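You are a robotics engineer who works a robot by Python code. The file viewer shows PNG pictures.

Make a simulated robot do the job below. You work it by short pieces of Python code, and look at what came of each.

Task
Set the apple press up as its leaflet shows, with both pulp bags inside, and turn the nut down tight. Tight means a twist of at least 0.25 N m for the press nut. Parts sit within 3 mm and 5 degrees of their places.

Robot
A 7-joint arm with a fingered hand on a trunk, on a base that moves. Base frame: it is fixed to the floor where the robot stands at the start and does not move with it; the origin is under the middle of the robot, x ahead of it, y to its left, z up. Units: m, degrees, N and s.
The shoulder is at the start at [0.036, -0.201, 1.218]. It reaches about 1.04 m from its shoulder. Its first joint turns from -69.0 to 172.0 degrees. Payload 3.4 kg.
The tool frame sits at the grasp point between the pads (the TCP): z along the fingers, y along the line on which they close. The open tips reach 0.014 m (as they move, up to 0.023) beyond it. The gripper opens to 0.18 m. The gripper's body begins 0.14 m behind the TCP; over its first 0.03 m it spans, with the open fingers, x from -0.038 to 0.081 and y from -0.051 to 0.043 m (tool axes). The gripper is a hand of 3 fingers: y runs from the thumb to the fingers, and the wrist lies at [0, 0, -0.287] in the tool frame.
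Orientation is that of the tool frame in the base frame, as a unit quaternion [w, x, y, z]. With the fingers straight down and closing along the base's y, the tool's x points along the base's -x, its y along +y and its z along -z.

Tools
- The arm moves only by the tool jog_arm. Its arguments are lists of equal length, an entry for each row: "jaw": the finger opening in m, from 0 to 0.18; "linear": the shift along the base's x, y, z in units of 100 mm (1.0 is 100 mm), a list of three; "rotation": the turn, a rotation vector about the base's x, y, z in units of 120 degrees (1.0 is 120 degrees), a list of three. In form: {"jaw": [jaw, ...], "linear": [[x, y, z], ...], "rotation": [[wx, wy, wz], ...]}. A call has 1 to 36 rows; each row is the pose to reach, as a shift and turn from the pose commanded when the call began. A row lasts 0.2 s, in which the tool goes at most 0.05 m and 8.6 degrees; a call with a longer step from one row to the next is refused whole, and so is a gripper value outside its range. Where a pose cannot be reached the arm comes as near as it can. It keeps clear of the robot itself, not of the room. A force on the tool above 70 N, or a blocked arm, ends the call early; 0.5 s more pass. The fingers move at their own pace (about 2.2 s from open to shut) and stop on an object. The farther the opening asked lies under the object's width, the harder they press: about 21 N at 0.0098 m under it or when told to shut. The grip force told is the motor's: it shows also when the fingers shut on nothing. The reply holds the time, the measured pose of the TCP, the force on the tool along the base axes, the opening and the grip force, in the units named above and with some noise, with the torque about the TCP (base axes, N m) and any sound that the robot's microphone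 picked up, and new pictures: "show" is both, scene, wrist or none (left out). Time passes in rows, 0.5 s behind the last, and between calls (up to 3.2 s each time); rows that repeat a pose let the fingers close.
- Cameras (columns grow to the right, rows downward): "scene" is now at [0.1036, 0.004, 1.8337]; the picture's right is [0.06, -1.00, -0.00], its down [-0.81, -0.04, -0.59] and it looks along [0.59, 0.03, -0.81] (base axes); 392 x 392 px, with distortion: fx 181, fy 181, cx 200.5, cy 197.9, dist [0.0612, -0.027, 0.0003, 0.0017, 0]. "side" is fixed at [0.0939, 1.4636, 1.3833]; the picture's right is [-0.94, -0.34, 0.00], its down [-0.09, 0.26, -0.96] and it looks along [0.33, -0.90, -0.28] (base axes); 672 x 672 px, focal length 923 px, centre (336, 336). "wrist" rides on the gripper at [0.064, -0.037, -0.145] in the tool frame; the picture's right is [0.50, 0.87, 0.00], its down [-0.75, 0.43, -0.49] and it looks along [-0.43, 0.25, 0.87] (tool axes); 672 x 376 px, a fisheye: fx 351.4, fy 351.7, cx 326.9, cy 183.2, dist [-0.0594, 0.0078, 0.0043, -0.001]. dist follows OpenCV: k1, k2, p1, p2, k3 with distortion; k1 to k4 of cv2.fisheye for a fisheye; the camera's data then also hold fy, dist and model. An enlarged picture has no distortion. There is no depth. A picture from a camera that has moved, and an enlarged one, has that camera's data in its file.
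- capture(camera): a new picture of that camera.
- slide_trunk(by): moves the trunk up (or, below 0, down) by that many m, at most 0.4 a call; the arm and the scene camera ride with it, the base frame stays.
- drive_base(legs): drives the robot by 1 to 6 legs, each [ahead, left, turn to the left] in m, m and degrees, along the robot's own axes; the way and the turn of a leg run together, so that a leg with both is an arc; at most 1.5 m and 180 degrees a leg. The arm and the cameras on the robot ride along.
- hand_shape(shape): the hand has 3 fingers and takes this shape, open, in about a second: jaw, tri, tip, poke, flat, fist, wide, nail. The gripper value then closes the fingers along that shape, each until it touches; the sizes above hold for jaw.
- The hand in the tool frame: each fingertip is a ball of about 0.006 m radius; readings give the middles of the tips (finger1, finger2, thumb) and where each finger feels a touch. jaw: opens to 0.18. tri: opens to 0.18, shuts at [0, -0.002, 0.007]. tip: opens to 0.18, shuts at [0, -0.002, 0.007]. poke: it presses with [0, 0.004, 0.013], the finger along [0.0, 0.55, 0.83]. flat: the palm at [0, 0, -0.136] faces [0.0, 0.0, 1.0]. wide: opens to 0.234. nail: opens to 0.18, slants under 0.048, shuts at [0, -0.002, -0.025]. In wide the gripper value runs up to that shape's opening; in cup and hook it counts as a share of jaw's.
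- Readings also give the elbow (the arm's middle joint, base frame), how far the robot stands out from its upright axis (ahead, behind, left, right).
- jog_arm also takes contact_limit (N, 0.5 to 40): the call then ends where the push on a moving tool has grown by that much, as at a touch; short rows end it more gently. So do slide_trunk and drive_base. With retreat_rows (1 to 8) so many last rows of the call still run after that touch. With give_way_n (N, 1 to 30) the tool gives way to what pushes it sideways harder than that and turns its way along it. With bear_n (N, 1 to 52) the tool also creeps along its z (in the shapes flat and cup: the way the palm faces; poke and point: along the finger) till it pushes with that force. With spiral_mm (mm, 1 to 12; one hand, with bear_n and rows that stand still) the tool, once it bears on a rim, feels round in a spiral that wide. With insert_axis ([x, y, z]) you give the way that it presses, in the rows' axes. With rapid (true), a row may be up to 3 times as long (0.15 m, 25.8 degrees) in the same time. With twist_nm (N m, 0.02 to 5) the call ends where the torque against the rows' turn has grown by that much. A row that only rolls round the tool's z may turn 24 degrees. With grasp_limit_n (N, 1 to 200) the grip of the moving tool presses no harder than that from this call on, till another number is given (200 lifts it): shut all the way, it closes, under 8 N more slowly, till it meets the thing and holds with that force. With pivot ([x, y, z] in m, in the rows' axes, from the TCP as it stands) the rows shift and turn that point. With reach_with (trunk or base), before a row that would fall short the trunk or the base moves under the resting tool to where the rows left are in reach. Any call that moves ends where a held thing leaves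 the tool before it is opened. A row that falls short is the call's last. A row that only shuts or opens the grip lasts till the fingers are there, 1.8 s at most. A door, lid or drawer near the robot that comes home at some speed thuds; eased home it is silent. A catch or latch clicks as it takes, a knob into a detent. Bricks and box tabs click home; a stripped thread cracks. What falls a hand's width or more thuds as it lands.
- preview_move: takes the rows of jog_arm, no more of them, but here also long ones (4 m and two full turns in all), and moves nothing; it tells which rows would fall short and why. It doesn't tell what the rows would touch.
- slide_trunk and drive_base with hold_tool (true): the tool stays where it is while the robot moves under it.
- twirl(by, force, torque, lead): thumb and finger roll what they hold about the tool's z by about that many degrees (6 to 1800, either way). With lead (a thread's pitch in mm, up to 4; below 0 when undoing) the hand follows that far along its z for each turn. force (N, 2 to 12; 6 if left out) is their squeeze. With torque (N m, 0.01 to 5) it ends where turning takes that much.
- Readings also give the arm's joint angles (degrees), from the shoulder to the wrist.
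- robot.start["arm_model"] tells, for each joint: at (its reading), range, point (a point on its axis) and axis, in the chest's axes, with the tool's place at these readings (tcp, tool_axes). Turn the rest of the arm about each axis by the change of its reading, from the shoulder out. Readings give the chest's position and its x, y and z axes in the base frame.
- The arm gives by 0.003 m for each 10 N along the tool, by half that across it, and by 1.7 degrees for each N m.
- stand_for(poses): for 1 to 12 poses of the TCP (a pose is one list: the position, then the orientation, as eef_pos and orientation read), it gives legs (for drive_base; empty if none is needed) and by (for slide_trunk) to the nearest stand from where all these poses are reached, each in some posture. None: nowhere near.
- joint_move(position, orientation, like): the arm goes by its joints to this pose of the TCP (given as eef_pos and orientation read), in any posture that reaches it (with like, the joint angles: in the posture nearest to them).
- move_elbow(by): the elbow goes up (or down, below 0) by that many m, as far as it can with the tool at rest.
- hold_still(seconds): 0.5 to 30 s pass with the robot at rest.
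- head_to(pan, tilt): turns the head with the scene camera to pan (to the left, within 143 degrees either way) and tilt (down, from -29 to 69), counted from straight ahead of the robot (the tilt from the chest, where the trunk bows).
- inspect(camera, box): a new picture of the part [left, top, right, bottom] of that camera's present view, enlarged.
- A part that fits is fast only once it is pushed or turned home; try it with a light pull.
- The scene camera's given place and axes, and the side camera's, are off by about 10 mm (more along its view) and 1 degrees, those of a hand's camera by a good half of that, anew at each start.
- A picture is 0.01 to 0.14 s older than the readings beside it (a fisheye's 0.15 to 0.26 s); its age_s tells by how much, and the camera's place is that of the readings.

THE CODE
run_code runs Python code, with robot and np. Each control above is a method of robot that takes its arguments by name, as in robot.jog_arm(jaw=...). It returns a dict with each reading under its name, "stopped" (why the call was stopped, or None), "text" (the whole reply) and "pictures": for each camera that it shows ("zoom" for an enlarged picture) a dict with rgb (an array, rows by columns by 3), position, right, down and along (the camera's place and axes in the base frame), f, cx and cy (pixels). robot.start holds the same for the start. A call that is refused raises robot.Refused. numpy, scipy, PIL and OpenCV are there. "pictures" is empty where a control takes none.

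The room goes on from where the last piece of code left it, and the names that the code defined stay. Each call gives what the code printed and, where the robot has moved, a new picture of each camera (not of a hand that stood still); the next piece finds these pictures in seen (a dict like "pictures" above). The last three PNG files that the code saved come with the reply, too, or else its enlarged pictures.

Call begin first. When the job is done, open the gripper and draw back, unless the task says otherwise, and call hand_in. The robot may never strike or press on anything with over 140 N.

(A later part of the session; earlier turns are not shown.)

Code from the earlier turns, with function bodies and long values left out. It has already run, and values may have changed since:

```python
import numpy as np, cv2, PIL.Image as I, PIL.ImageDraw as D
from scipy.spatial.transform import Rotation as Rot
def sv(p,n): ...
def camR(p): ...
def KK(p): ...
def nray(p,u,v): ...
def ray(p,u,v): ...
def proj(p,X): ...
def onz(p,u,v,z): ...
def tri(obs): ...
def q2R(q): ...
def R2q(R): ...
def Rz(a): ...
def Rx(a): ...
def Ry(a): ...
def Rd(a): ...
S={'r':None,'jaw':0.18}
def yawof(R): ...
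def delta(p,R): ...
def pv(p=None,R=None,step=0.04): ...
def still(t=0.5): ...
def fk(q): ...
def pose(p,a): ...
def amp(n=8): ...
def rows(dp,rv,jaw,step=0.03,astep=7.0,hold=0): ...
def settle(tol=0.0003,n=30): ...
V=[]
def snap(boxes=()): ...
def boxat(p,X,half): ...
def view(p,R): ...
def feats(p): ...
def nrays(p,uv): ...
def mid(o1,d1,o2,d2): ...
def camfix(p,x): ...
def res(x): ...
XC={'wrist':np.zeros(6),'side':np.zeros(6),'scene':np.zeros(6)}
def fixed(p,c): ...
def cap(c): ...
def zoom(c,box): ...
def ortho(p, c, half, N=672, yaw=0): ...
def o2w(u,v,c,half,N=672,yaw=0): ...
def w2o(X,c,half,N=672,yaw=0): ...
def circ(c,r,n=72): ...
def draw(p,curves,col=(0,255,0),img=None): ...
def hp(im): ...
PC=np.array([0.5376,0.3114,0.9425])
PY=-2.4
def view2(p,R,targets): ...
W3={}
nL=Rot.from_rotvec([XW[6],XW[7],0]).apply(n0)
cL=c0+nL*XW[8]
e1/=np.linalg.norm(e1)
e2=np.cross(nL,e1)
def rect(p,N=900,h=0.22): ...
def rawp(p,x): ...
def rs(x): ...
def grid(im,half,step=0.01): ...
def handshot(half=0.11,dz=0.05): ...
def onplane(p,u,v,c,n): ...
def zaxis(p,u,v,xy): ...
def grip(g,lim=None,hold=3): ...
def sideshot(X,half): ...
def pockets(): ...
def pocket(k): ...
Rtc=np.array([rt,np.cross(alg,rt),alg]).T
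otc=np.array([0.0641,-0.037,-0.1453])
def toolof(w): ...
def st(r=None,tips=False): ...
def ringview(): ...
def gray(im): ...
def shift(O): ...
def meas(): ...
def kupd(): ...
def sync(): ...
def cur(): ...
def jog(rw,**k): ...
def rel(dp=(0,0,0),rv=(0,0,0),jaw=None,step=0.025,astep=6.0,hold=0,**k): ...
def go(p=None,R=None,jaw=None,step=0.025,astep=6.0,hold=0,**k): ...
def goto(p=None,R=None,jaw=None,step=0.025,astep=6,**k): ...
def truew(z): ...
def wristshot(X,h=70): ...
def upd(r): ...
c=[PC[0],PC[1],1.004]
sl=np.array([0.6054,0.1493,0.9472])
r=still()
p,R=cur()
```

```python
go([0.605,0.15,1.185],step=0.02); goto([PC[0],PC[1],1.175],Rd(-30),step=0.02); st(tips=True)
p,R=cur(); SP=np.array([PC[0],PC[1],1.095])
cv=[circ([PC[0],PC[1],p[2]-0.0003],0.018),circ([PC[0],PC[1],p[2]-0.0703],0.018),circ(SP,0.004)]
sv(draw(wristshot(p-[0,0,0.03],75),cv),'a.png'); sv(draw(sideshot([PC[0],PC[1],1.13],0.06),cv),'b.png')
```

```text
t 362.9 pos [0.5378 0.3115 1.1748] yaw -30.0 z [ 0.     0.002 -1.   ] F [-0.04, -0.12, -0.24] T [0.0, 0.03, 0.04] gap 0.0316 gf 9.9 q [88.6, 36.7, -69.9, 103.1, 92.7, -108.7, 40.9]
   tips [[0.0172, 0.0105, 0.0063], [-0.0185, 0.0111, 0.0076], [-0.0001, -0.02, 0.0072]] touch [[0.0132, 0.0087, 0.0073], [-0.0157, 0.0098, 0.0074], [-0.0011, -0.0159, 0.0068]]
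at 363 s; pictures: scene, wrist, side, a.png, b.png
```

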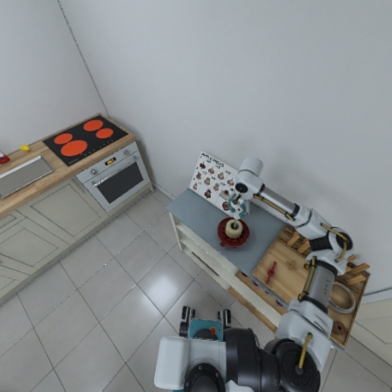

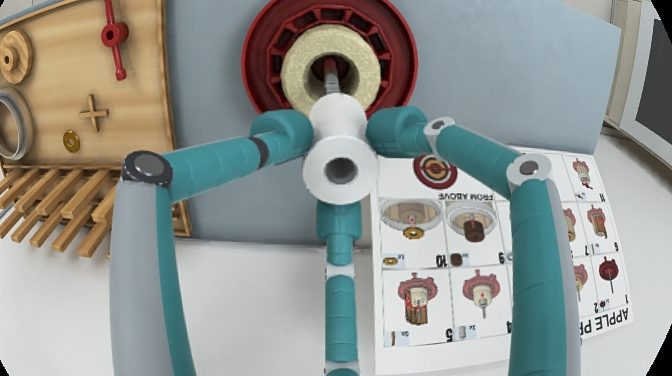

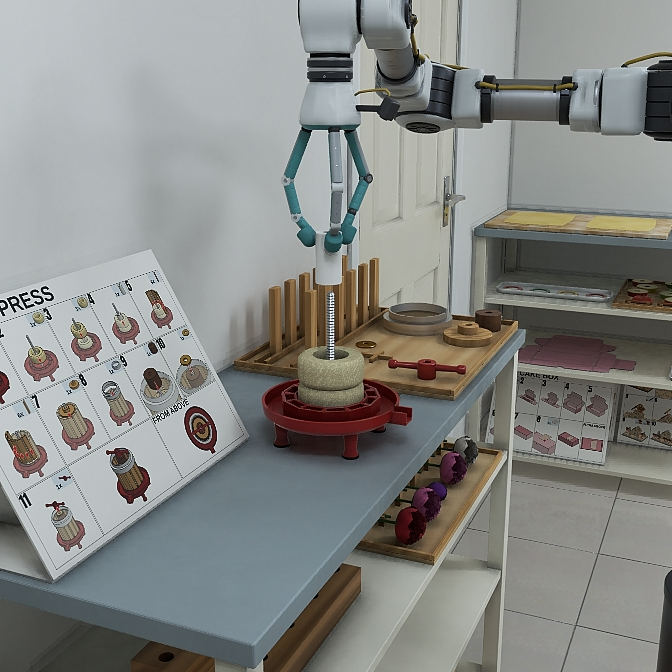

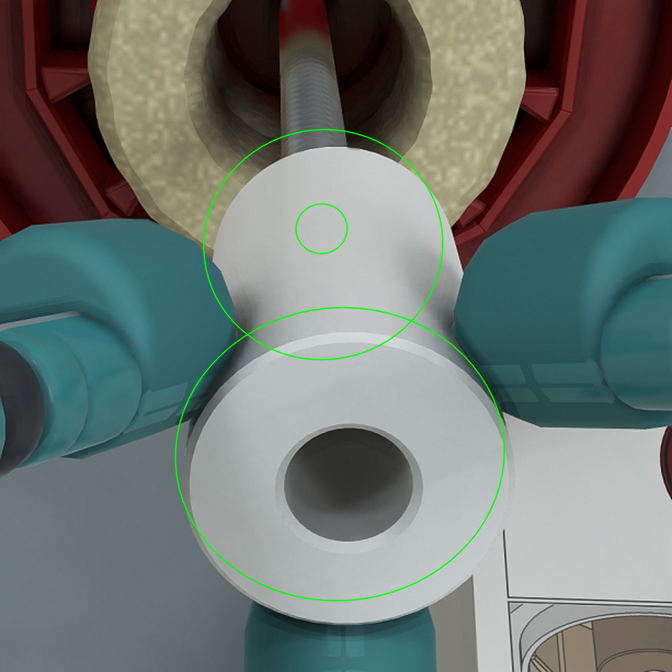

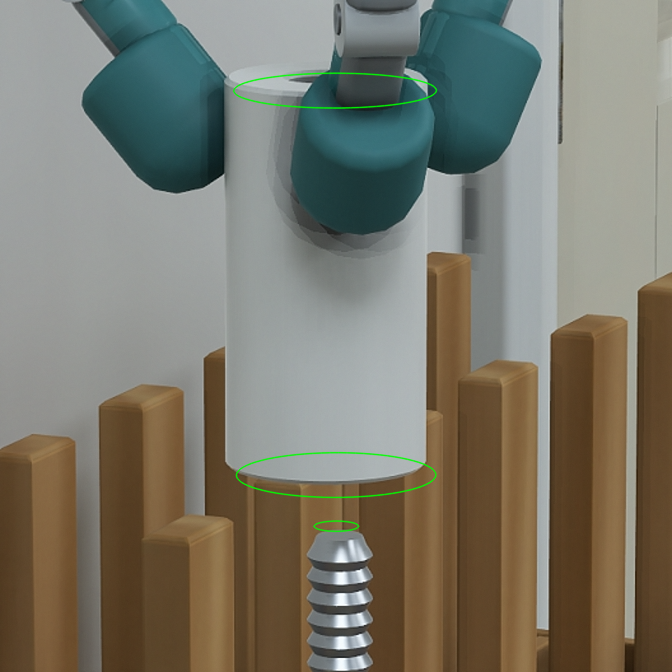

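```python
tg=PC[:2]+[-0.0019,-0.0009]
goto([tg[0],tg[1],1.170],Rd(-30))
r=go([tg[0],tg[1],1.15],step=0.002,contact_limit=3); still(); st()
if not r['stopped']:
    r=go([tg[0],tg[1],1.03],step=0.005,contact_limit=3); still(); st()
p,R=cur(); sv(sideshot(p-[0,0,0.01],0.08),'b.png')
```

```text
t 367.0 pos [0.5356 0.3106 1.1501] yaw -29.9 z [ 0.     0.002 -1.   ] F [0.06, -0.02, -1.03] T [-0.01, 0.02, 0.02] gap 0.0318 gf 10.3 q [86.4, 37.4, -70.7, 104.7, 90.9, -106.9, 41.3]
t 372.9 pos [0.5357 0.3107 1.03  ] yaw -29.9 z [ 0.001  0.003 -1.   ] F [-0.04, -0.22, -0.76] T [0.01, 0.0, 0.0] gap 0.0318 gf 7.1 q [81.7, 39.6, -83.4, 106.2, 83.6, -92.7, 40.4]
at 373 s; pictures: scene, wrist, side, b.png
```

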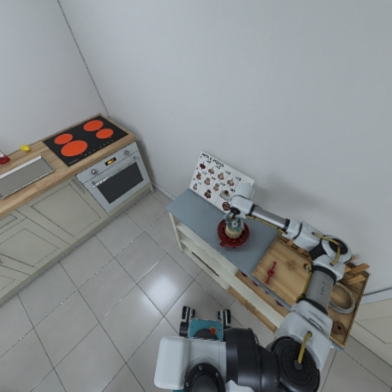

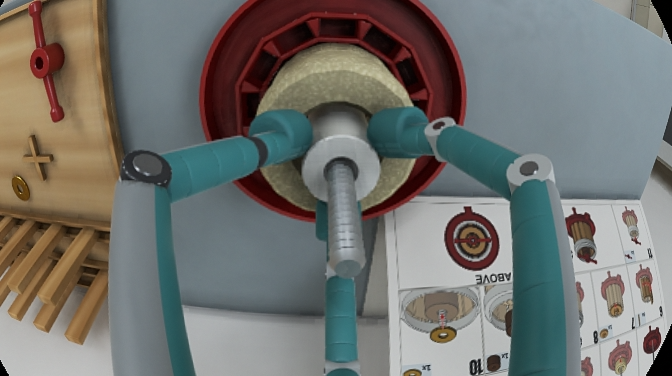

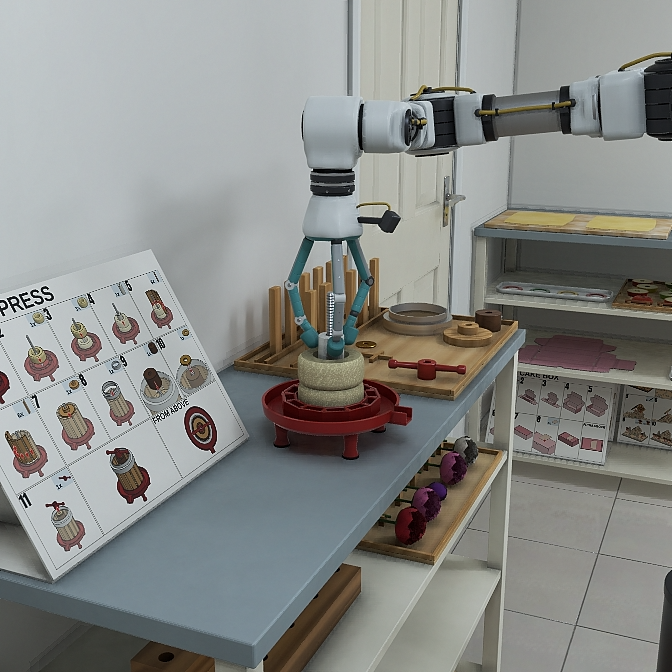

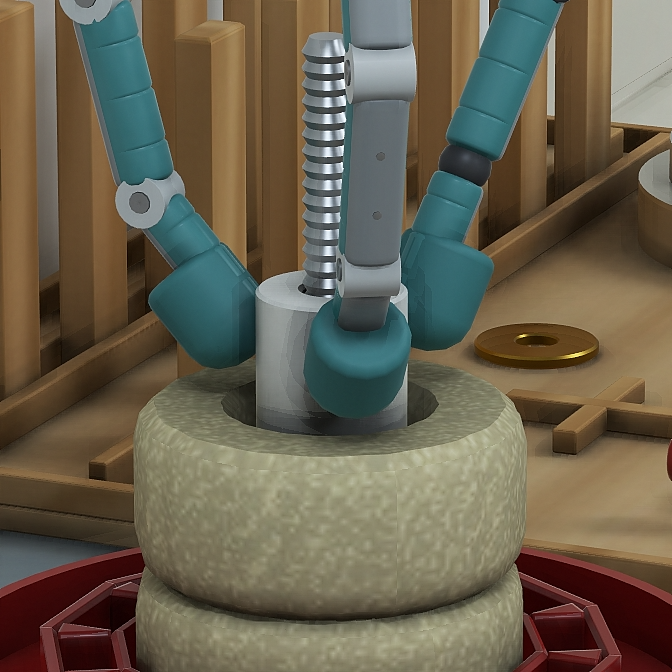

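```python
r=go([tg[0],tg[1],1.0205],step=0.002,contact_limit=2); still(); st()
r=grip(0.034,hold=2); print(r['finger_gap'],r['grasp_force'])
r=grip(0.042,hold=2); print(r['text'][-200:])
rel([0,0,0.02],step=0.007); go([PC[0],PC[1],1.13]); still()
c=[PC[0],PC[1],0.996]; z=wristshot(c,60); sv(grid(ortho(z,c,0.06),0.06),'a.png'); sv(sideshot([PC[0],PC[1],0.99],0.07),'b.png')
```

```text
t 374.9 pos [0.5356 0.3105 1.0205] yaw -29.9 z [ 0.001  0.003 -1.   ] F [0.09, 0.11, -0.87] T [-0.05, 0.02, -0.02] gap 0.0318 gf 6.8 q [80.8, 39.6, -83.7, 106.1, 82.7, -92.0, 40.3]
0.0351 0.0
5]
stands out: [0.64, 0.287, 0.27, 0.498]
chest position: [-0.0089, 0.1004, 1.3472]
chest axes: [[0.8234, 0.5674, -0.0074], [-0.5674, 0.8234, 0.0039], [0.0083, 0.001, 1.0]]
head pan, tilt: [3.2, 53.9]
at 380 s; pictures: scene, wrist, side, a.png, b.png
```

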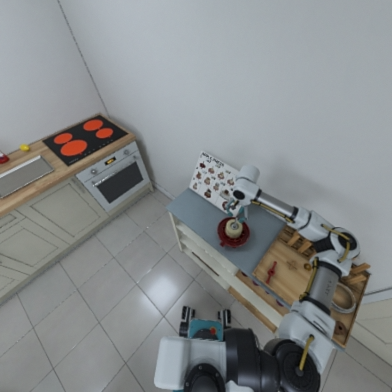

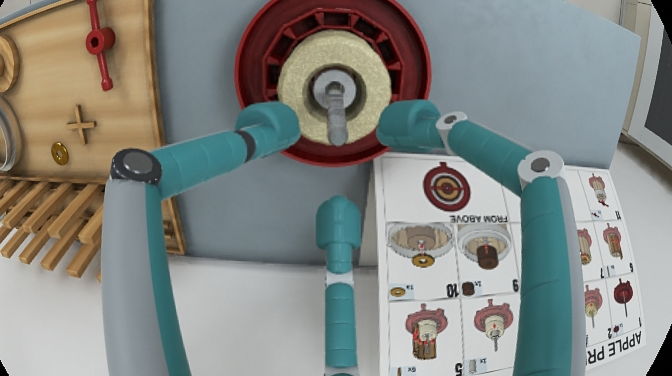

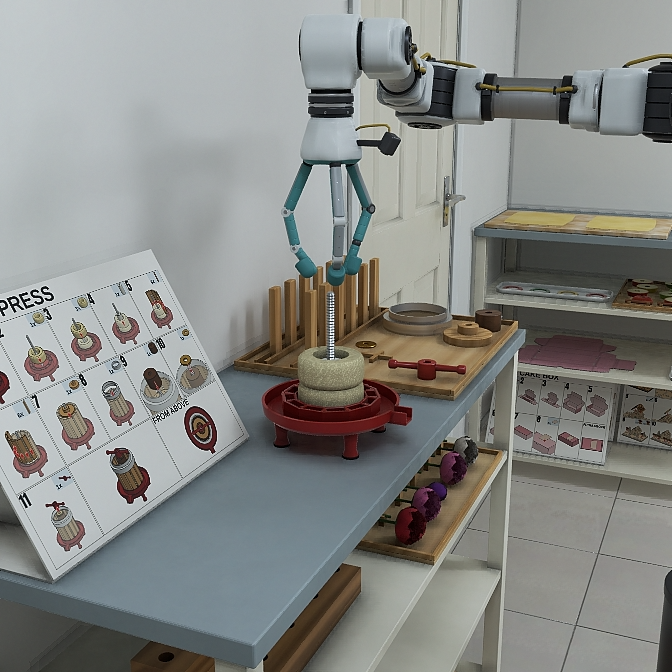

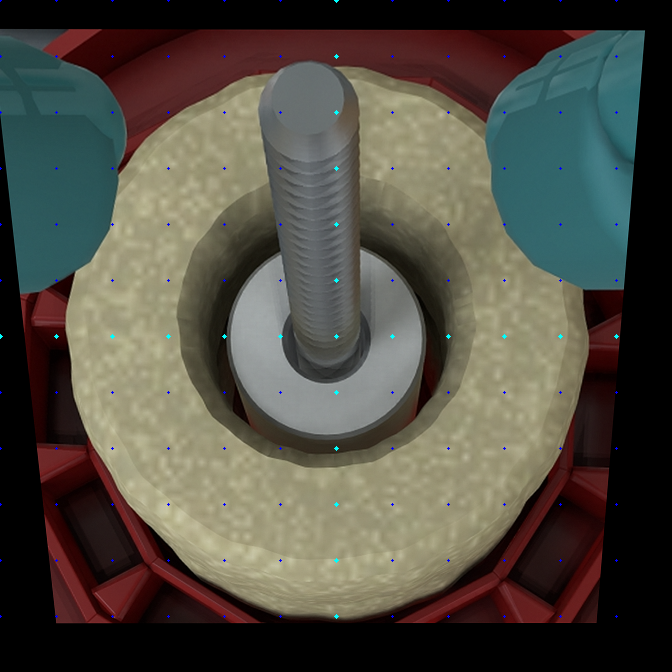

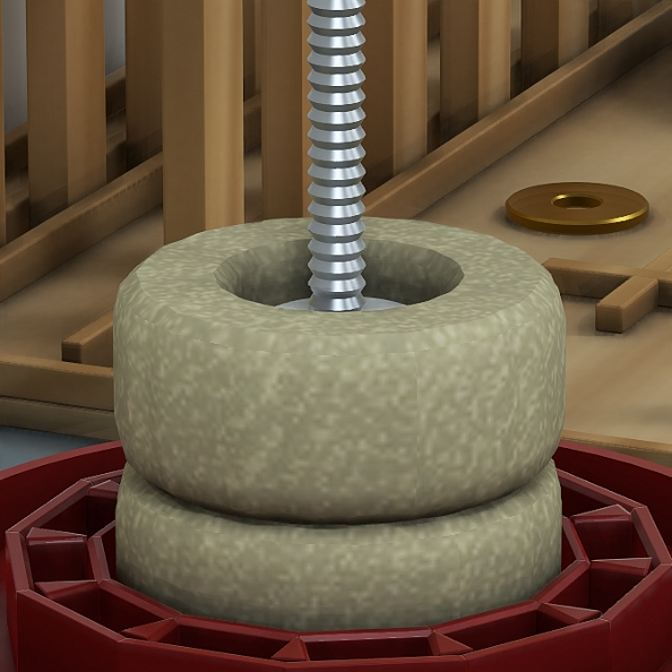

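```python
def rect2(p,cu,cv_,h,N=660):
    g=(np.arange(N)-(N-1)/2)*2*h/N;U,Wv=np.meshgrid(g,g);X=cL+(cu+U[...,None]*sg1)*e1+(cv_-Wv[...,None]*sg2)*e2
    uv=proj(p,X.reshape(-1,3)).astype(np.float32).reshape(N,N,2); return cv2.remap(p['rgb'],uv[...,0],uv[...,1],cv2.INTER_CUBIC)
sg1=-np.sign(e1[1]); sg2=np.sign(e2[2])
w=cap('wrist'); out=[]
for cam,p_,uv,h in (('wrist',w,(422,326),32),('side',cap('side'),(160,308),45),('side',cap('side'),(26,452),50)):
    X=onplane(p_,*uv,cL,nL); z=zoom(cam,[uv[0]-h,uv[1]-h,uv[0]+h,uv[1]+h] if uv[0]>h else [0,uv[1]-h,2*h,uv[1]+h]); out.append(rect2(z,(X-cL)@e1,(X-cL)@e2,0.04))
sv(np.hstack(out[:2]),'a.png'); sv(out[2],'b.png')
```

```text
at 380 s; pictures: a.png, b.png
```

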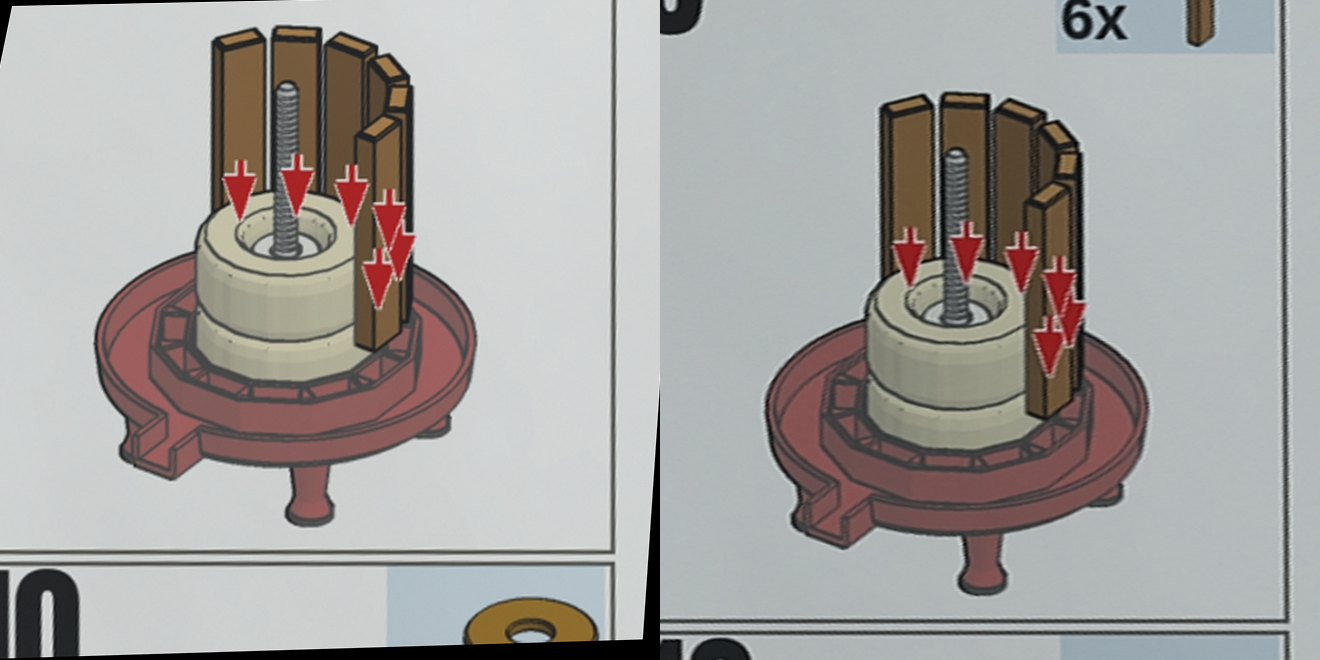

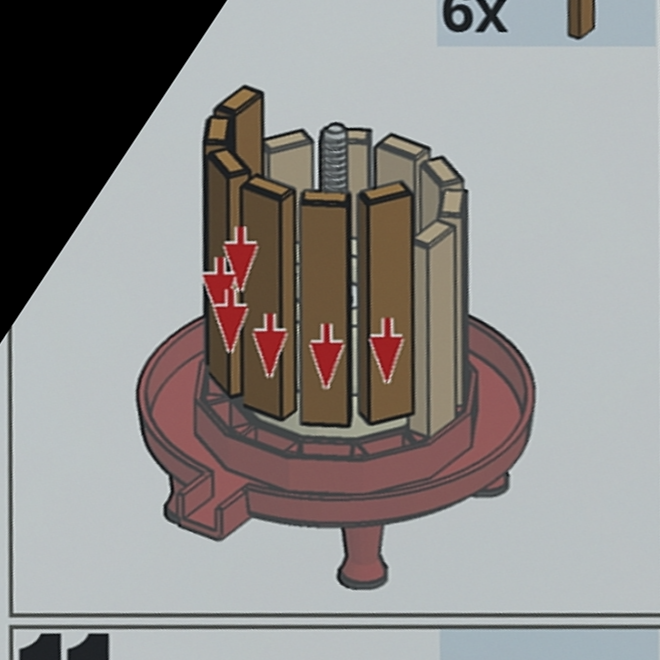

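```python
SY=-2.2
def stave_xy(name):
    i=int(name[1]); b=np.array([0.6884,0.0149]) if name[0]=='F' else np.array([0.7596,0.0121])
    return b+i*np.array([-0.00215,-0.0621])
def turn_to(p,a,jaw=None,step=0.025):
    # goes to p and yaw a (a is unwrapped: no passing through the wrist's limit)
    p0,Rc=cur(); a0=yawof(Rc); q7=S['r']['joint angles'][6]
    a0=a0+360*np.round(((0-q7)-a0)/360)
    n=int(np.ceil(abs(a-a0)/150+1e-9))
    for i in range(1,n+1):
        f=i/n; r=go(p0+(np.array(p)-p0)*f,Rd(a0+(a-a0)*f),jaw,step,astep=8)
        if r['stopped']: return r
    return goto(p,Rd(a))
def wristshot(X,h=70):
    z=zoom('wrist',boxat(S['w'],X,h)); p,R=cur(); o,Rc=z['raw']; Rt=Rc@Rtc.T
    q=dict(z); q['raw']=(p+Rt@otc,Rc); return rawp(q,XC['wrist'])
AP=SY-90; Y0=0.0042
s_=stave_xy('F0'); T=np.array([s_[0],s_[1],1.0165]); ur=Rz(SY)[:,0]
turn_to([T[0]+Y0*ur[0],T[1]+Y0*ur[1],1.10],AP,jaw=0.036); goto(T+Y0*ur+[0,0,0.028],Rd(AP)); st()
sv(grid(ortho(wristshot(T,60),T,0.025,yaw=SY),0.025,0.005),'a.png')
```

```text
t 388.6 pos [0.6925 0.0149 1.0444] yaw -92.2 z [-0.001 -0.    -1.   ] F [0.22, 0.33, 0.27] T [0.0, 0.01, 0.01] gap 0.0363 gf 0.0 q [78.0, 70.7, -75.8, 100.6, 86.4, -93.6, 66.1]
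at 389 s; pictures: scene, wrist, side, a.png
```

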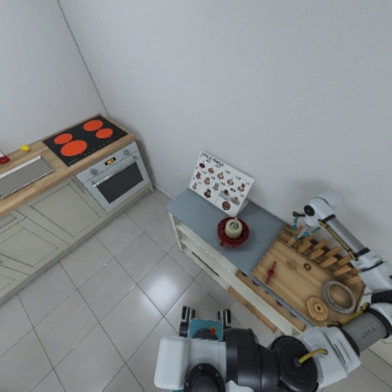

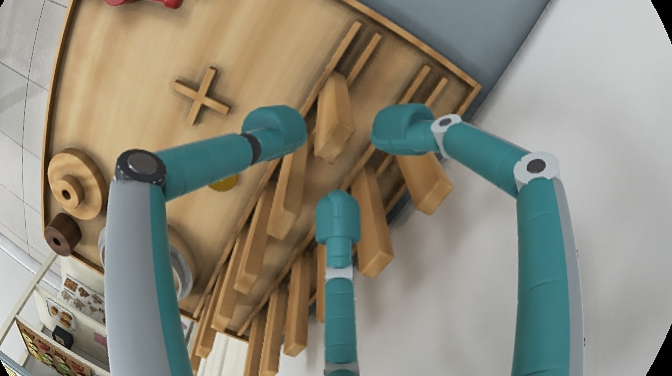

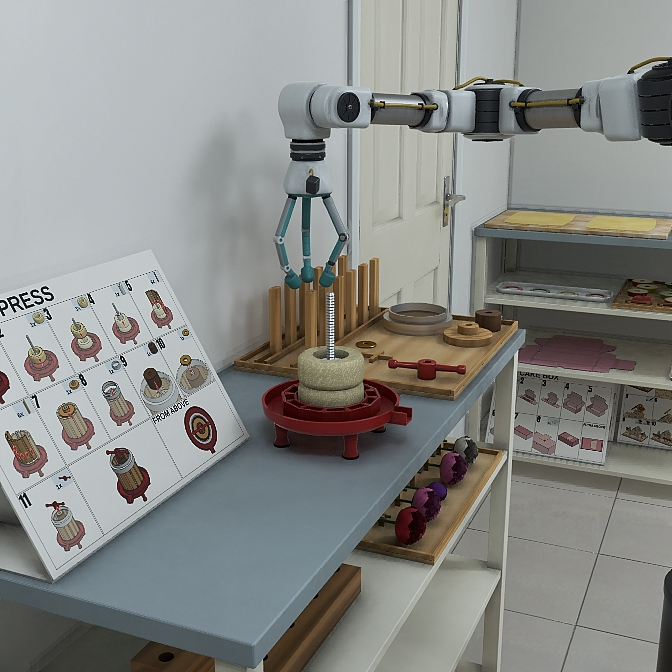

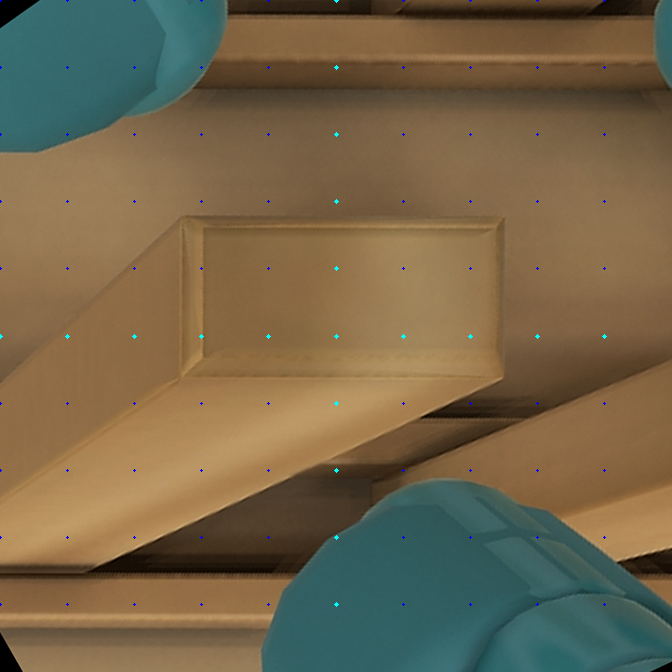

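```python
T=np.array([0.6912,0.0143,1.0177])
goto(T+Y0*ur+[0,0,0.02],Rd(AP),jaw=0.032); r=go(T+Y0*ur+[0,0,-0.001],Rd(AP),step=0.004,contact_limit=2); still(); st(tips=True)
o1=grid(ortho(wristshot(T,75),T-[0,0,0.0012],0.03,yaw=SY),0.03,0.005)
assert not r['stopped']
grip(0.0,lim=6,hold=6); still(); st(tips=True)
o2=grid(ortho(wristshot(T,75),T-[0,0,0.0012],0.03,yaw=SY),0.03,0.005)
sv(np.hstack([o1,o2]),'a.png'); sv(sideshot(T-[0,0,0.05],0.09),'b.png')
```

```text
t 392.3 pos [0.6954 0.014  1.0166] yaw -92.2 z [-0.  0. -1.] F [0.11, 0.12, -0.2] T [0.03, -0.06, 0.02] gap 0.0326 gf 0.1 q [82.1, 71.2, -84.8, 100.1, 86.6, -87.8, 65.6]
   tips [[0.0198, 0.0111, 0.0069], [-0.0193, 0.0111, 0.0075], [-0.0009, -0.0217, 0.007]] touch None
t 395.2 pos [0.6954 0.014  1.0166] yaw -92.2 z [-0.  0. -1.] F [-0.13, 0.15, 0.37] T [-0.02, 0.04, 0.02] gap 0.0141 gf 4.5 q [82.1, 71.2, -84.8, 100.1, 86.6, -87.8, 65.6]
   tips [[0.0072, 0.0064, 0.0071], [-0.0062, 0.0063, 0.0064], [0.0004, -0.0157, 0.0066]] touch [[0.0065, 0.0016, 0.006], [-0.0048, 0.0017, 0.0059], [-0.0002, -0.0112, 0.0062]]
at 395 s; pictures: scene, wrist, side, a.png, b.png
```

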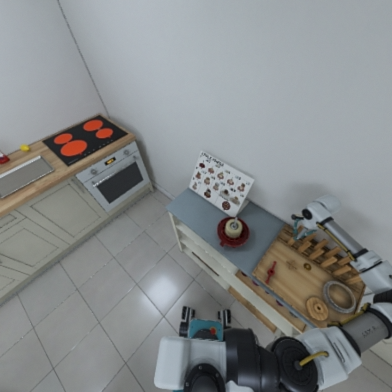

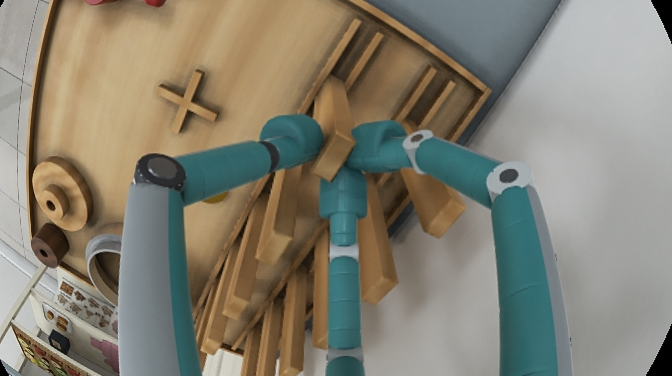

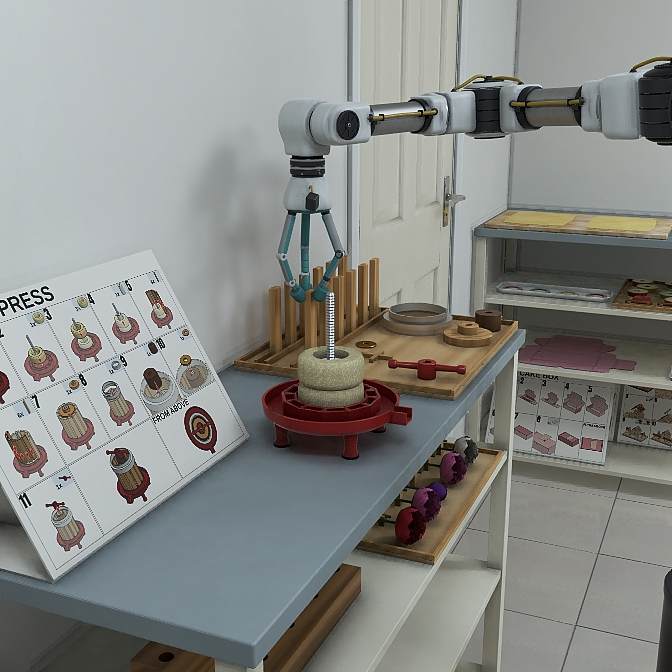

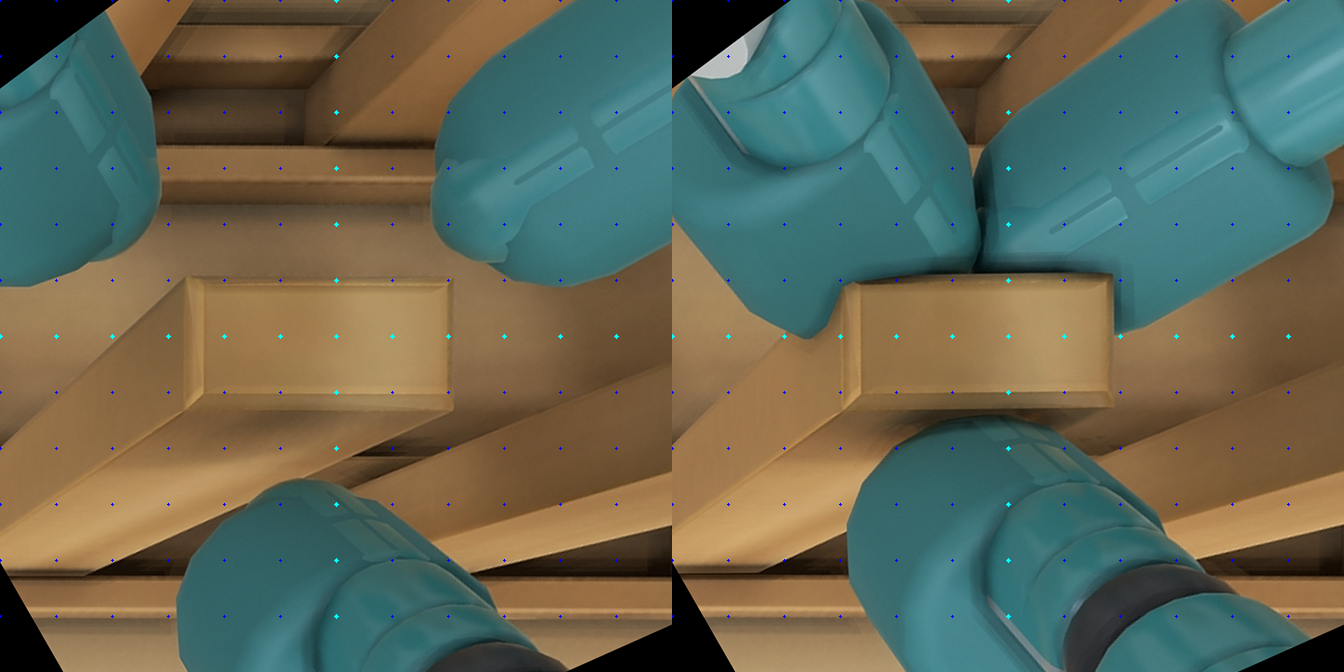

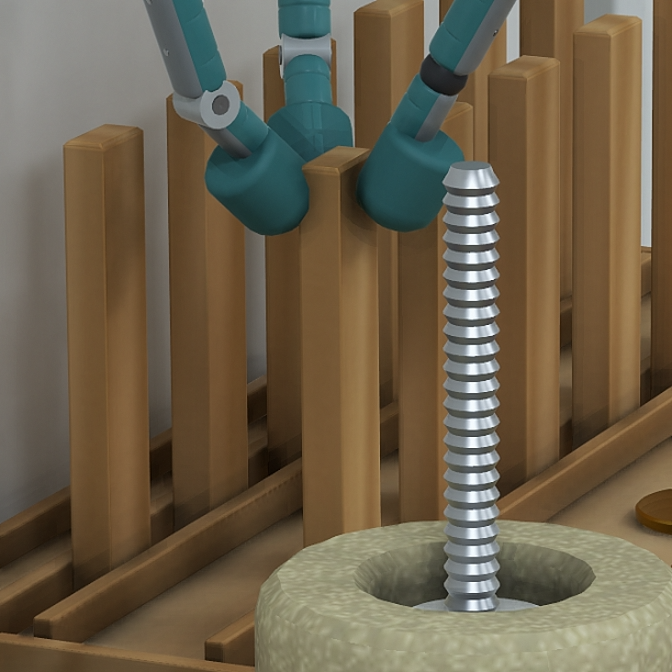

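```python
grip(0.0,lim=12,hold=3); still(); st(tips=True)
r=rel([0,0,0.016],step=0.003,contact_limit=4); still(); st(tips=True)
go([0.69,0.03,1.09],step=0.015); goto([0.62,0.20,1.13],Rd(AP),step=0.02); st(tips=True)
def stave_edges(Xt,Rs,L=0.13,w=0.012,t=0.006,ch=0.0012):
    # Xt: centre of top; Rs columns: thickness dir, width dir, up
    c=np.array([[1,1],[1,-1],[-1,-1],[-1,1],[1,1]])*[t,w]
    top=Xt+np.c_[c,np.full(5,-ch)]@Rs.T; bot=Xt+np.c_[c,np.full(5,-L+ch)]@Rs.T
    return [top,bot]+[np.array([top[i],bot[i]]) for i in range(4)]
p,R=cur(); Rs=np.array([R[:,1],R[:,0],-R[:,2]]).T; Xt=p+R@np.array([0.002,-0.0045,-0.001])
z=wristshot(p-[0,0,0.04],65); sv(draw(z,stave_edges(Xt,Rs)),'a.png'); sv(draw(sideshot(p-[0,0,0.06],0.08),stave_edges(Xt,Rs)),'b.png')
```

```text
t 396.8 pos [0.6954 0.014  1.0166] yaw -92.2 z [-0.  0. -1.] F [-0.06, -0.43, -0.25] T [-0.02, 0.01, -0.03] gap 0.0135 gf 8.9 q [82.1, 71.2, -84.8, 100.1, 86.6, -87.8, 65.6]
   tips [[0.0061, 0.0046, 0.0057], [-0.0037, 0.005, 0.0058], [0.0004, -0.0157, 0.0066]] touch [[0.0046, 0.0022, 0.0064], [-0.0031, 0.0023, 0.0061], [0.0, -0.011, 0.0071]]
t 399.1 pos [0.6954 0.0139 1.0329] yaw -92.2 z [ 0.     0.001 -1.   ] F [-0.27, -0.36, -0.43] T [0.03, 0.02, -0.01] gap 0.0134 gf 8.0 q [83.2, 71.1, -83.7, 100.2, 87.3, -89.8, 65.7]
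   tips [[0.0061, 0.0046, 0.0057], [-0.0051, 0.0052, 0.0059], [0.0004, -0.0157, 0.0066]] touch [[0.006, 0.001, 0.0064], [-0.0047, 0.0012, 0.0057], [-0.0004, -0.0115, 0.0071]]
t 405.1 pos [0.62   0.2    1.1301] yaw -92.2 z [ 0.     0.001 -1.   ] F [0.44, -0.16, -0.07] T [-0.01, 0.0, -0.01] gap 0.0135 gf 8.5 q [89.3, 51.9, -76.8, 103.3, 91.9, -102.1, 88.3]
   tips [[0.0052, 0.005, 0.0056], [-0.005, 0.004, 0.0062], [0.0004, -0.0157, 0.0066]] touch [[0.0054, 0.0015, 0.0066], [-0.0041, 0.001, 0.006], [0.0001, -0.0122, 0.0068]]
at 405 s; pictures: scene, wrist, side, a.png, b.png
```

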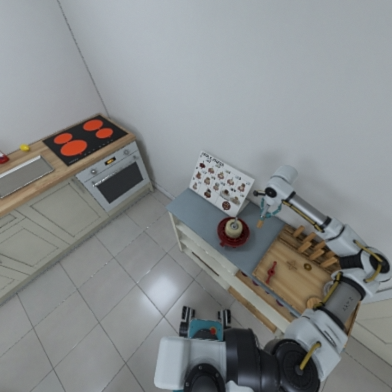

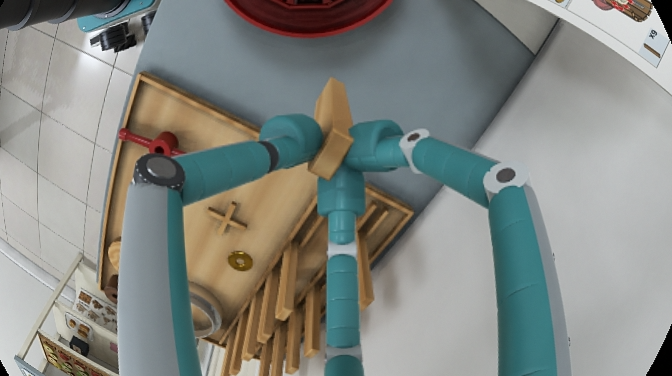

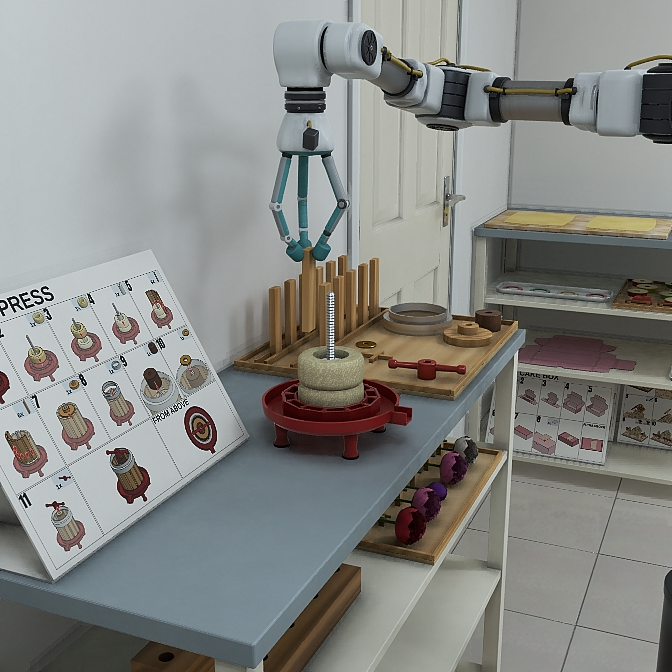

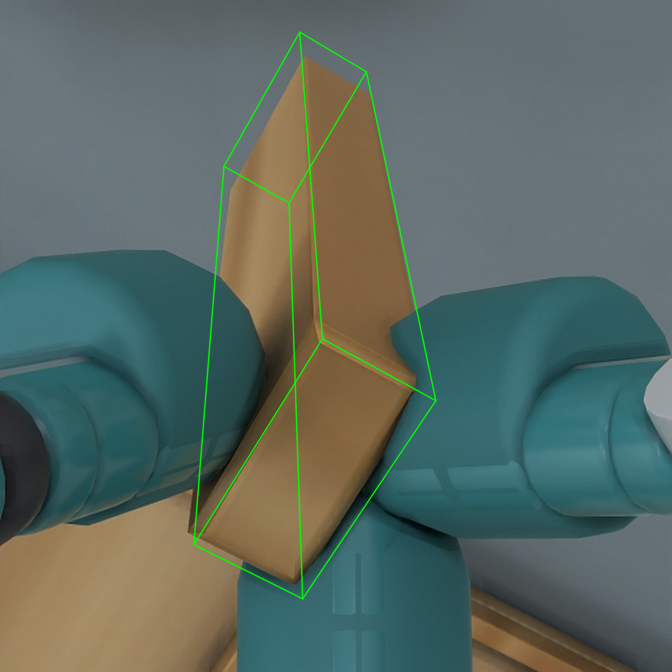

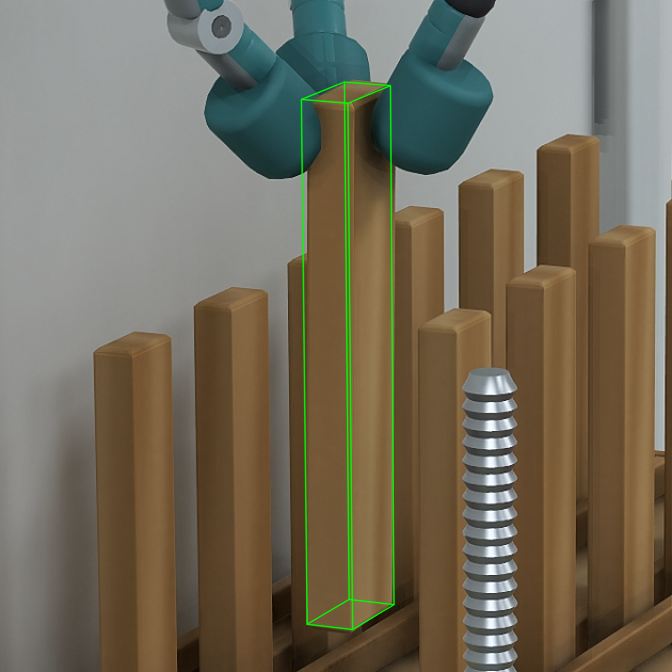

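```python
lib8='''
from scipy.optimize import least_squares
from scipy.ndimage import map_coordinates
def classes(rgb):
    h=cv2.cvtColor(cv2.GaussianBlur(rgb,(0,0),0.8),cv2.COLOR_RGB2HSV_FULL).astype(float); H=h[...,0]*360/256; Sx=h[...,1]/255
    wood=((H>18)&(H<43)&(Sx>0.25)); teal=((H>160)&(H<200)&(Sx>0.3)); red=(((H<12)|(H>340))&(Sx>0.4))
    return wood,teal,red
SL_=0.13
def stave_pose(x):
    # in the tool frame: centre of top, and axes (thickness, width, up)
    Rs=Rot.from_rotvec(x[3:6]).as_matrix()@np.array([[0,1,0],[1,0,0],[0,0,-1.]]).T
    return np.array(x[:3]),Rs
def toolcam(z):
    q=dict(z); q['raw']=(otc,Rtc); return rawp(q,XC['wrist'])
def stave_segs(x):
    Xt,Rs=stave_pose(x); t,w,ch=0.006,0.012,0.0012
    P=lambda a,b,h: Xt+Rs@np.array([a*t,b*w,h])
    zt,zb=-ch,-SL_+ch
    return [(P(-1,-1,zb),P(-1,1,zb),0),(P(-1,1,zb),P(1,1,zb),0),(P(1,1,zb),P(1,1,zt),0),(P(-1,-1,zb),P(-1,-1,zt),0),
            (P(1,1,zt),P(1,-1,zt),1),(P(1,-1,zt),P(-1,-1,zt),1)],P(0,0,-0.05)
def fit_stave(z,x0=None,show=None):
    c=toolcam(z); wood,teal,red=classes(z['rgb']); Wd=cv2.GaussianBlur(wood.astype(np.float32),(0,0),1.0); Te=teal.astype(np.float32)
    xp=np.array([0.001,-0.0045,-0.001,0,0,0]); sig=np.array([0.003,0.002,0.0005,0.05,0.05,0.1]); x=(xp if x0 is None else np.array(x0)).copy()
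    for rng in (45,25,10,5,4):
        segs,cen=stave_segs(x); cu=proj(c,cen)[0]; obs=[]
        for i,(A,B,top) in enumerate(segs):
            a,b=proj(c,[A,B]); d=(b-a)/np.linalg.norm(b-a); n=np.array([-d[1],d[0]]); n*=np.sign(n@(a-cu))
            for f in np.linspace(0.12,0.88,14) if i not in (2,3) else np.linspace(0.03,0.97,24):
                q=a+(b-a)*f; s=np.arange(-rng,rng+0.1,0.5); pts=q+s[:,None]*n
                v=map_coordinates(Wd,pts[:,::-1].T,order=1); k=np.where((v[:-1]>=0.5)&(v[1:]<0.5))[0]
                if not len(k): continue
                k=k[np.argmin(np.abs(s[k]))]; e=q+n*(s[k]+0.5*(v[k]-0.5)/(v[k]-v[k+1]))
                o=e+3*n; te=map_coordinates(Te,[[o[1]],[o[0]]],order=0)[0]>0
                if te and (not top or (i==4 and f<0.55)): continue
                obs.append((i,e))
        idx=np.array([o[0] for o in obs]); E=np.array([o[1] for o in obs])
        def res(x):
            sg,_=stave_segs(x); uv=proj(c,np.array([[s[0],s[1]] for s in sg]).reshape(-1,3)).reshape(-1,2,2)
            a=uv[idx,0]; d=uv[idx,1]-a; d/=np.linalg.norm(d,axis=1)[:,None]
            return np.r_[d[:,0]*(E-a)[:,1]-d[:,1]*(E-a)[:,0],2*(x-xp)/sig]
        so=least_squares(res,x,loss='soft_l1' if rng>10 else 'cauchy',f_scale=1.5,x_scale=sig); x=so.x
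    r=so.fun[:-6]; cnt=np.bincount(idx[np.abs(r)<2],minlength=6)
    Xt,Rs=stave_pose(x)
    im=draw(c,[np.array(s[:2]) for s in stave_segs(x)[0]])
    return x,cnt,im
def stave_bottom(x):
    Xt,Rs=stave_pose(x); return Xt-Rs[:,2]*SL_,Rs
SBOX=[275,60,405,190]
'''
exec(lib8); open('lib8.py','w').write(lib8)
z=zoom('wrist',SBOX); x,cnt,im=fit_stave(z); print(x[:3]*1000,np.degrees(x[3:]),cnt,stave_bottom(x)[0]*1000); sv(im,'a.png')
# ring template
def hp2(g,s1=1.0,s2=5.0): g=g.astype(np.float32); return cv2.GaussianBlur(g,(0,0),s1)-cv2.GaussianBlur(g,(0,0),s2)
TH,TN=0.075,750
Os=[ortho(V[i]['z'][0],PC,TH,TN) for i in [0,3,4,6,8,9,12]]
G=np.median([o[...,0] for o in Os],0).astype(np.float32)
def rotim(G,a,c): return cv2.warpAffine(G,cv2.getRotationMatrix2D(c,a,1),G.shape[::-1],flags=cv2.INTER_CUBIC)
yy,xx=np.mgrid[:TN,:TN]; rr=np.hypot(xx-374.5,yy-374.5)*0.2; RM=(rr>47)&(rr<70)
Hh=hp2(G)
from scipy.optimize import minimize
o=minimize(lambda c:-np.std(np.mean([rotim(Hh,30*k,tuple(map(float,c))) for k in range(12)],0)[RM]),[374.5,374.5],method='Nelder-Mead',options=dict(initial_simplex=[[374.5,374.5],[376,374.5],[374.5,376]],xatol=0.05)); print(o.x,o2w(*o.x,PC,TH,TN))
Gs=np.median([rotim(G,30*k,tuple(map(float,o.x))) for k in range(12)],0).astype(np.float32)
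Gs=cv2.warpAffine(Gs,np.array([[1,0,374.5-o.x[0]],[0,1,374.5-o.x[1]]]),(TN,TN),flags=cv2.INTER_CUBIC)
cr=rotim(Gs,2.4,(374.5,374.5))[20:150,275:475]; sv(np.clip(cv2.resize(cr,None,fx=5,fy=5,interpolation=cv2.INTER_CUBIC)*1.3,0,255).astype(np.uint8),'b.png')
```

```text
[ 3.1292 -5.9602 -0.9134] [-1.7324 -1.9493 -0.7269] [14 14 18  6  7  7] [ -1.267  -2.003 128.952]
[373.6683 374.8511] [0.5375 0.3116 0.9425]
at 405 s; pictures: a.png, b.png
```

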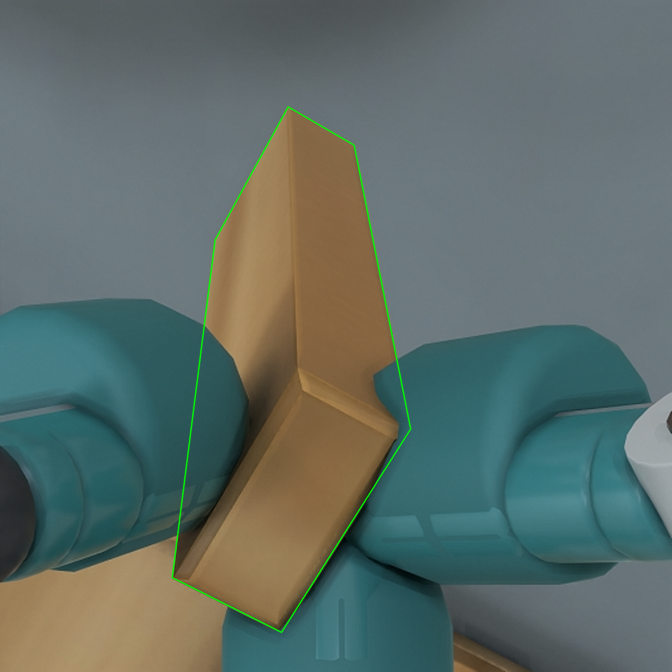

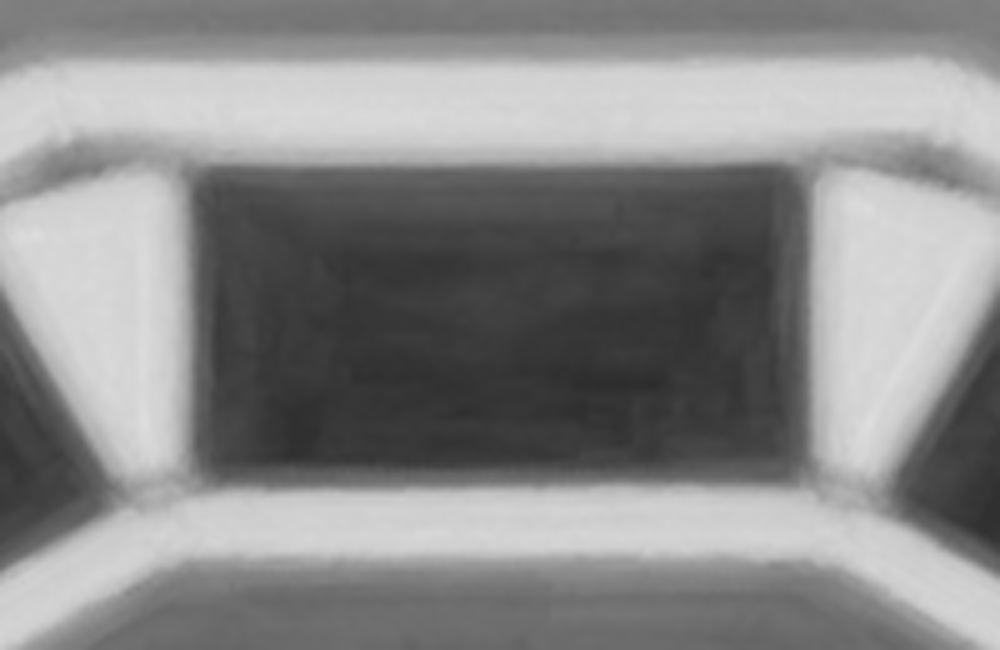

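```python
PC=np.array([0.5375,0.3115,0.9425]); RP=0.05806
Ht=hp2(Gs)
def ring_shift(c,k,span=50):
    O=ortho(c,PC,TH,TN); wood,teal,red=classes(O); m=cv2.erode(red.astype(np.uint8),np.ones((9,9),np.uint8))>0
    ang=np.degrees(np.arctan2(-(xx-374.5),-(yy-374.5))); da=(ang-(PY+30*k)+180)%360-180
    m&=(rr>48)&(rr<70)&(np.abs(da)<span)
    g=O[...,0].astype(np.float32); rm=red.astype(np.float32)
    h=cv2.GaussianBlur(g*rm,(0,0),1)/(cv2.GaussianBlur(rm,(0,0),1)+1e-3)-cv2.GaussianBlur(g*rm,(0,0),5)/(cv2.GaussianBlur(rm,(0,0),5)+1e-3)
    vs,us=np.nonzero(m); hv=h[m]-h[m].mean(); n=20; Cc=np.zeros((2*n+1,2*n+1))
    for i in range(-n,n+1):
        for j in range(-n,n+1):
            t=Ht[np.clip(vs-i,0,TN-1),np.clip(us-j,0,TN-1)]; t=t-t.mean(); Cc[i+n,j+n]=hv@t/np.sqrt((hv@hv)*(t@t)+1e-9)
    v,u=np.unravel_index(Cc[1:-1,1:-1].argmax(),(2*n-1,2*n-1)); v+=1;u+=1
    du=0.5*(Cc[v,u-1]-Cc[v,u+1])/(Cc[v,u-1]-2*Cc[v,u]+Cc[v,u+1]); dv=0.5*(Cc[v-1,u]-Cc[v+1,u])/(Cc[v-1,u]-2*Cc[v,u]+Cc[v+1,u])
    return np.array([-(v+dv-n),-(u+du-n),0])*0.0002,Cc.max(),m.sum()
def posecam(z,p,R):
    q=dict(z); q['raw']=(p+R@otc,R@Rtc); return rawp(q,XC['wrist'])
def place_pose(k,x,h,flip=False):
    b,Rs=stave_bottom(x); Wd=Rz(PY+30*k+(180 if flip else 0)); R=Wd@Rs.T
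    return pocket(k)[0]+[0,0,h]-R@b,R
def look_pocket(k,x):
    p,R=cur(); b,Rs=stave_bottom(x); Bw=p+R@b
    z=zoom('wrist',boxat(posecam(S['w'],p,R),pocket(k)[0],62)); c=posecam(z,p,R)
    s,q,n=ring_shift(c,k); e=pocket(k)[0]+s-Bw
    im=draw(c,[pocket(j)[1]+s for j in (k-1,k,k+1)]); im=draw(c,[p+np.array(sg[:2])@R.T for sg in stave_segs(x)[0][:4]],(0,255,255),im)
    u,v=proj(c,pocket(k)[0]+s)[0].astype(int); u=np.clip(u,168,504); v=np.clip(v,168,504)
    print('pocket',k,'ring shift',(s*1000).round(2),'q %.2f'%q,n,'err',(e*1000).round(2))
    return e,q,im[v-168:v+168,u-168:u+168],im
k=-3; pp,Rp=place_pose(k,x,0.005,True); print(pp,yawof(Rp))
turn_to([0.60,0.21,1.16],-2.4); goto([pp[0],pp[1],1.16],Rp); r=go(pp,Rp,step=0.006,contact_limit=2); goto(pp,Rp); st(tips=True)
e,q,im,full=look_pocket(k,x); sv(full,'a.png'); sv(sideshot(pocket(k)[0]+[0,0,0.06],0.09),'b.png')
```

```text
[0.5385 0.2592 1.0763] -3.1565888005650775
t 417.1 pos [0.5385 0.2592 1.0763] yaw -3.2 z [-0.035 -0.029 -0.999] F [-0.12, 0.35, -0.02] T [-0.03, 0.02, 0.02] gap 0.015 gf 8.9 q [81.4, 44.8, -74.6, 109.9, 89.1, -102.0, 11.9]
   tips [[0.0052, 0.005, 0.0056], [-0.005, 0.004, 0.0062], [0.0004, -0.0157, 0.0066]] touch [[0.0052, 0.0012, 0.0058], [-0.004, 0.0011, 0.0057], [0.0003, -0.0121, 0.0065]]
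pocket -3 ring shift [0.02 0.2  0.  ] q 0.63 24880 err [ 0.02  0.2  -5.  ]
at 417 s; pictures: scene, wrist, side, a.png, b.png
```

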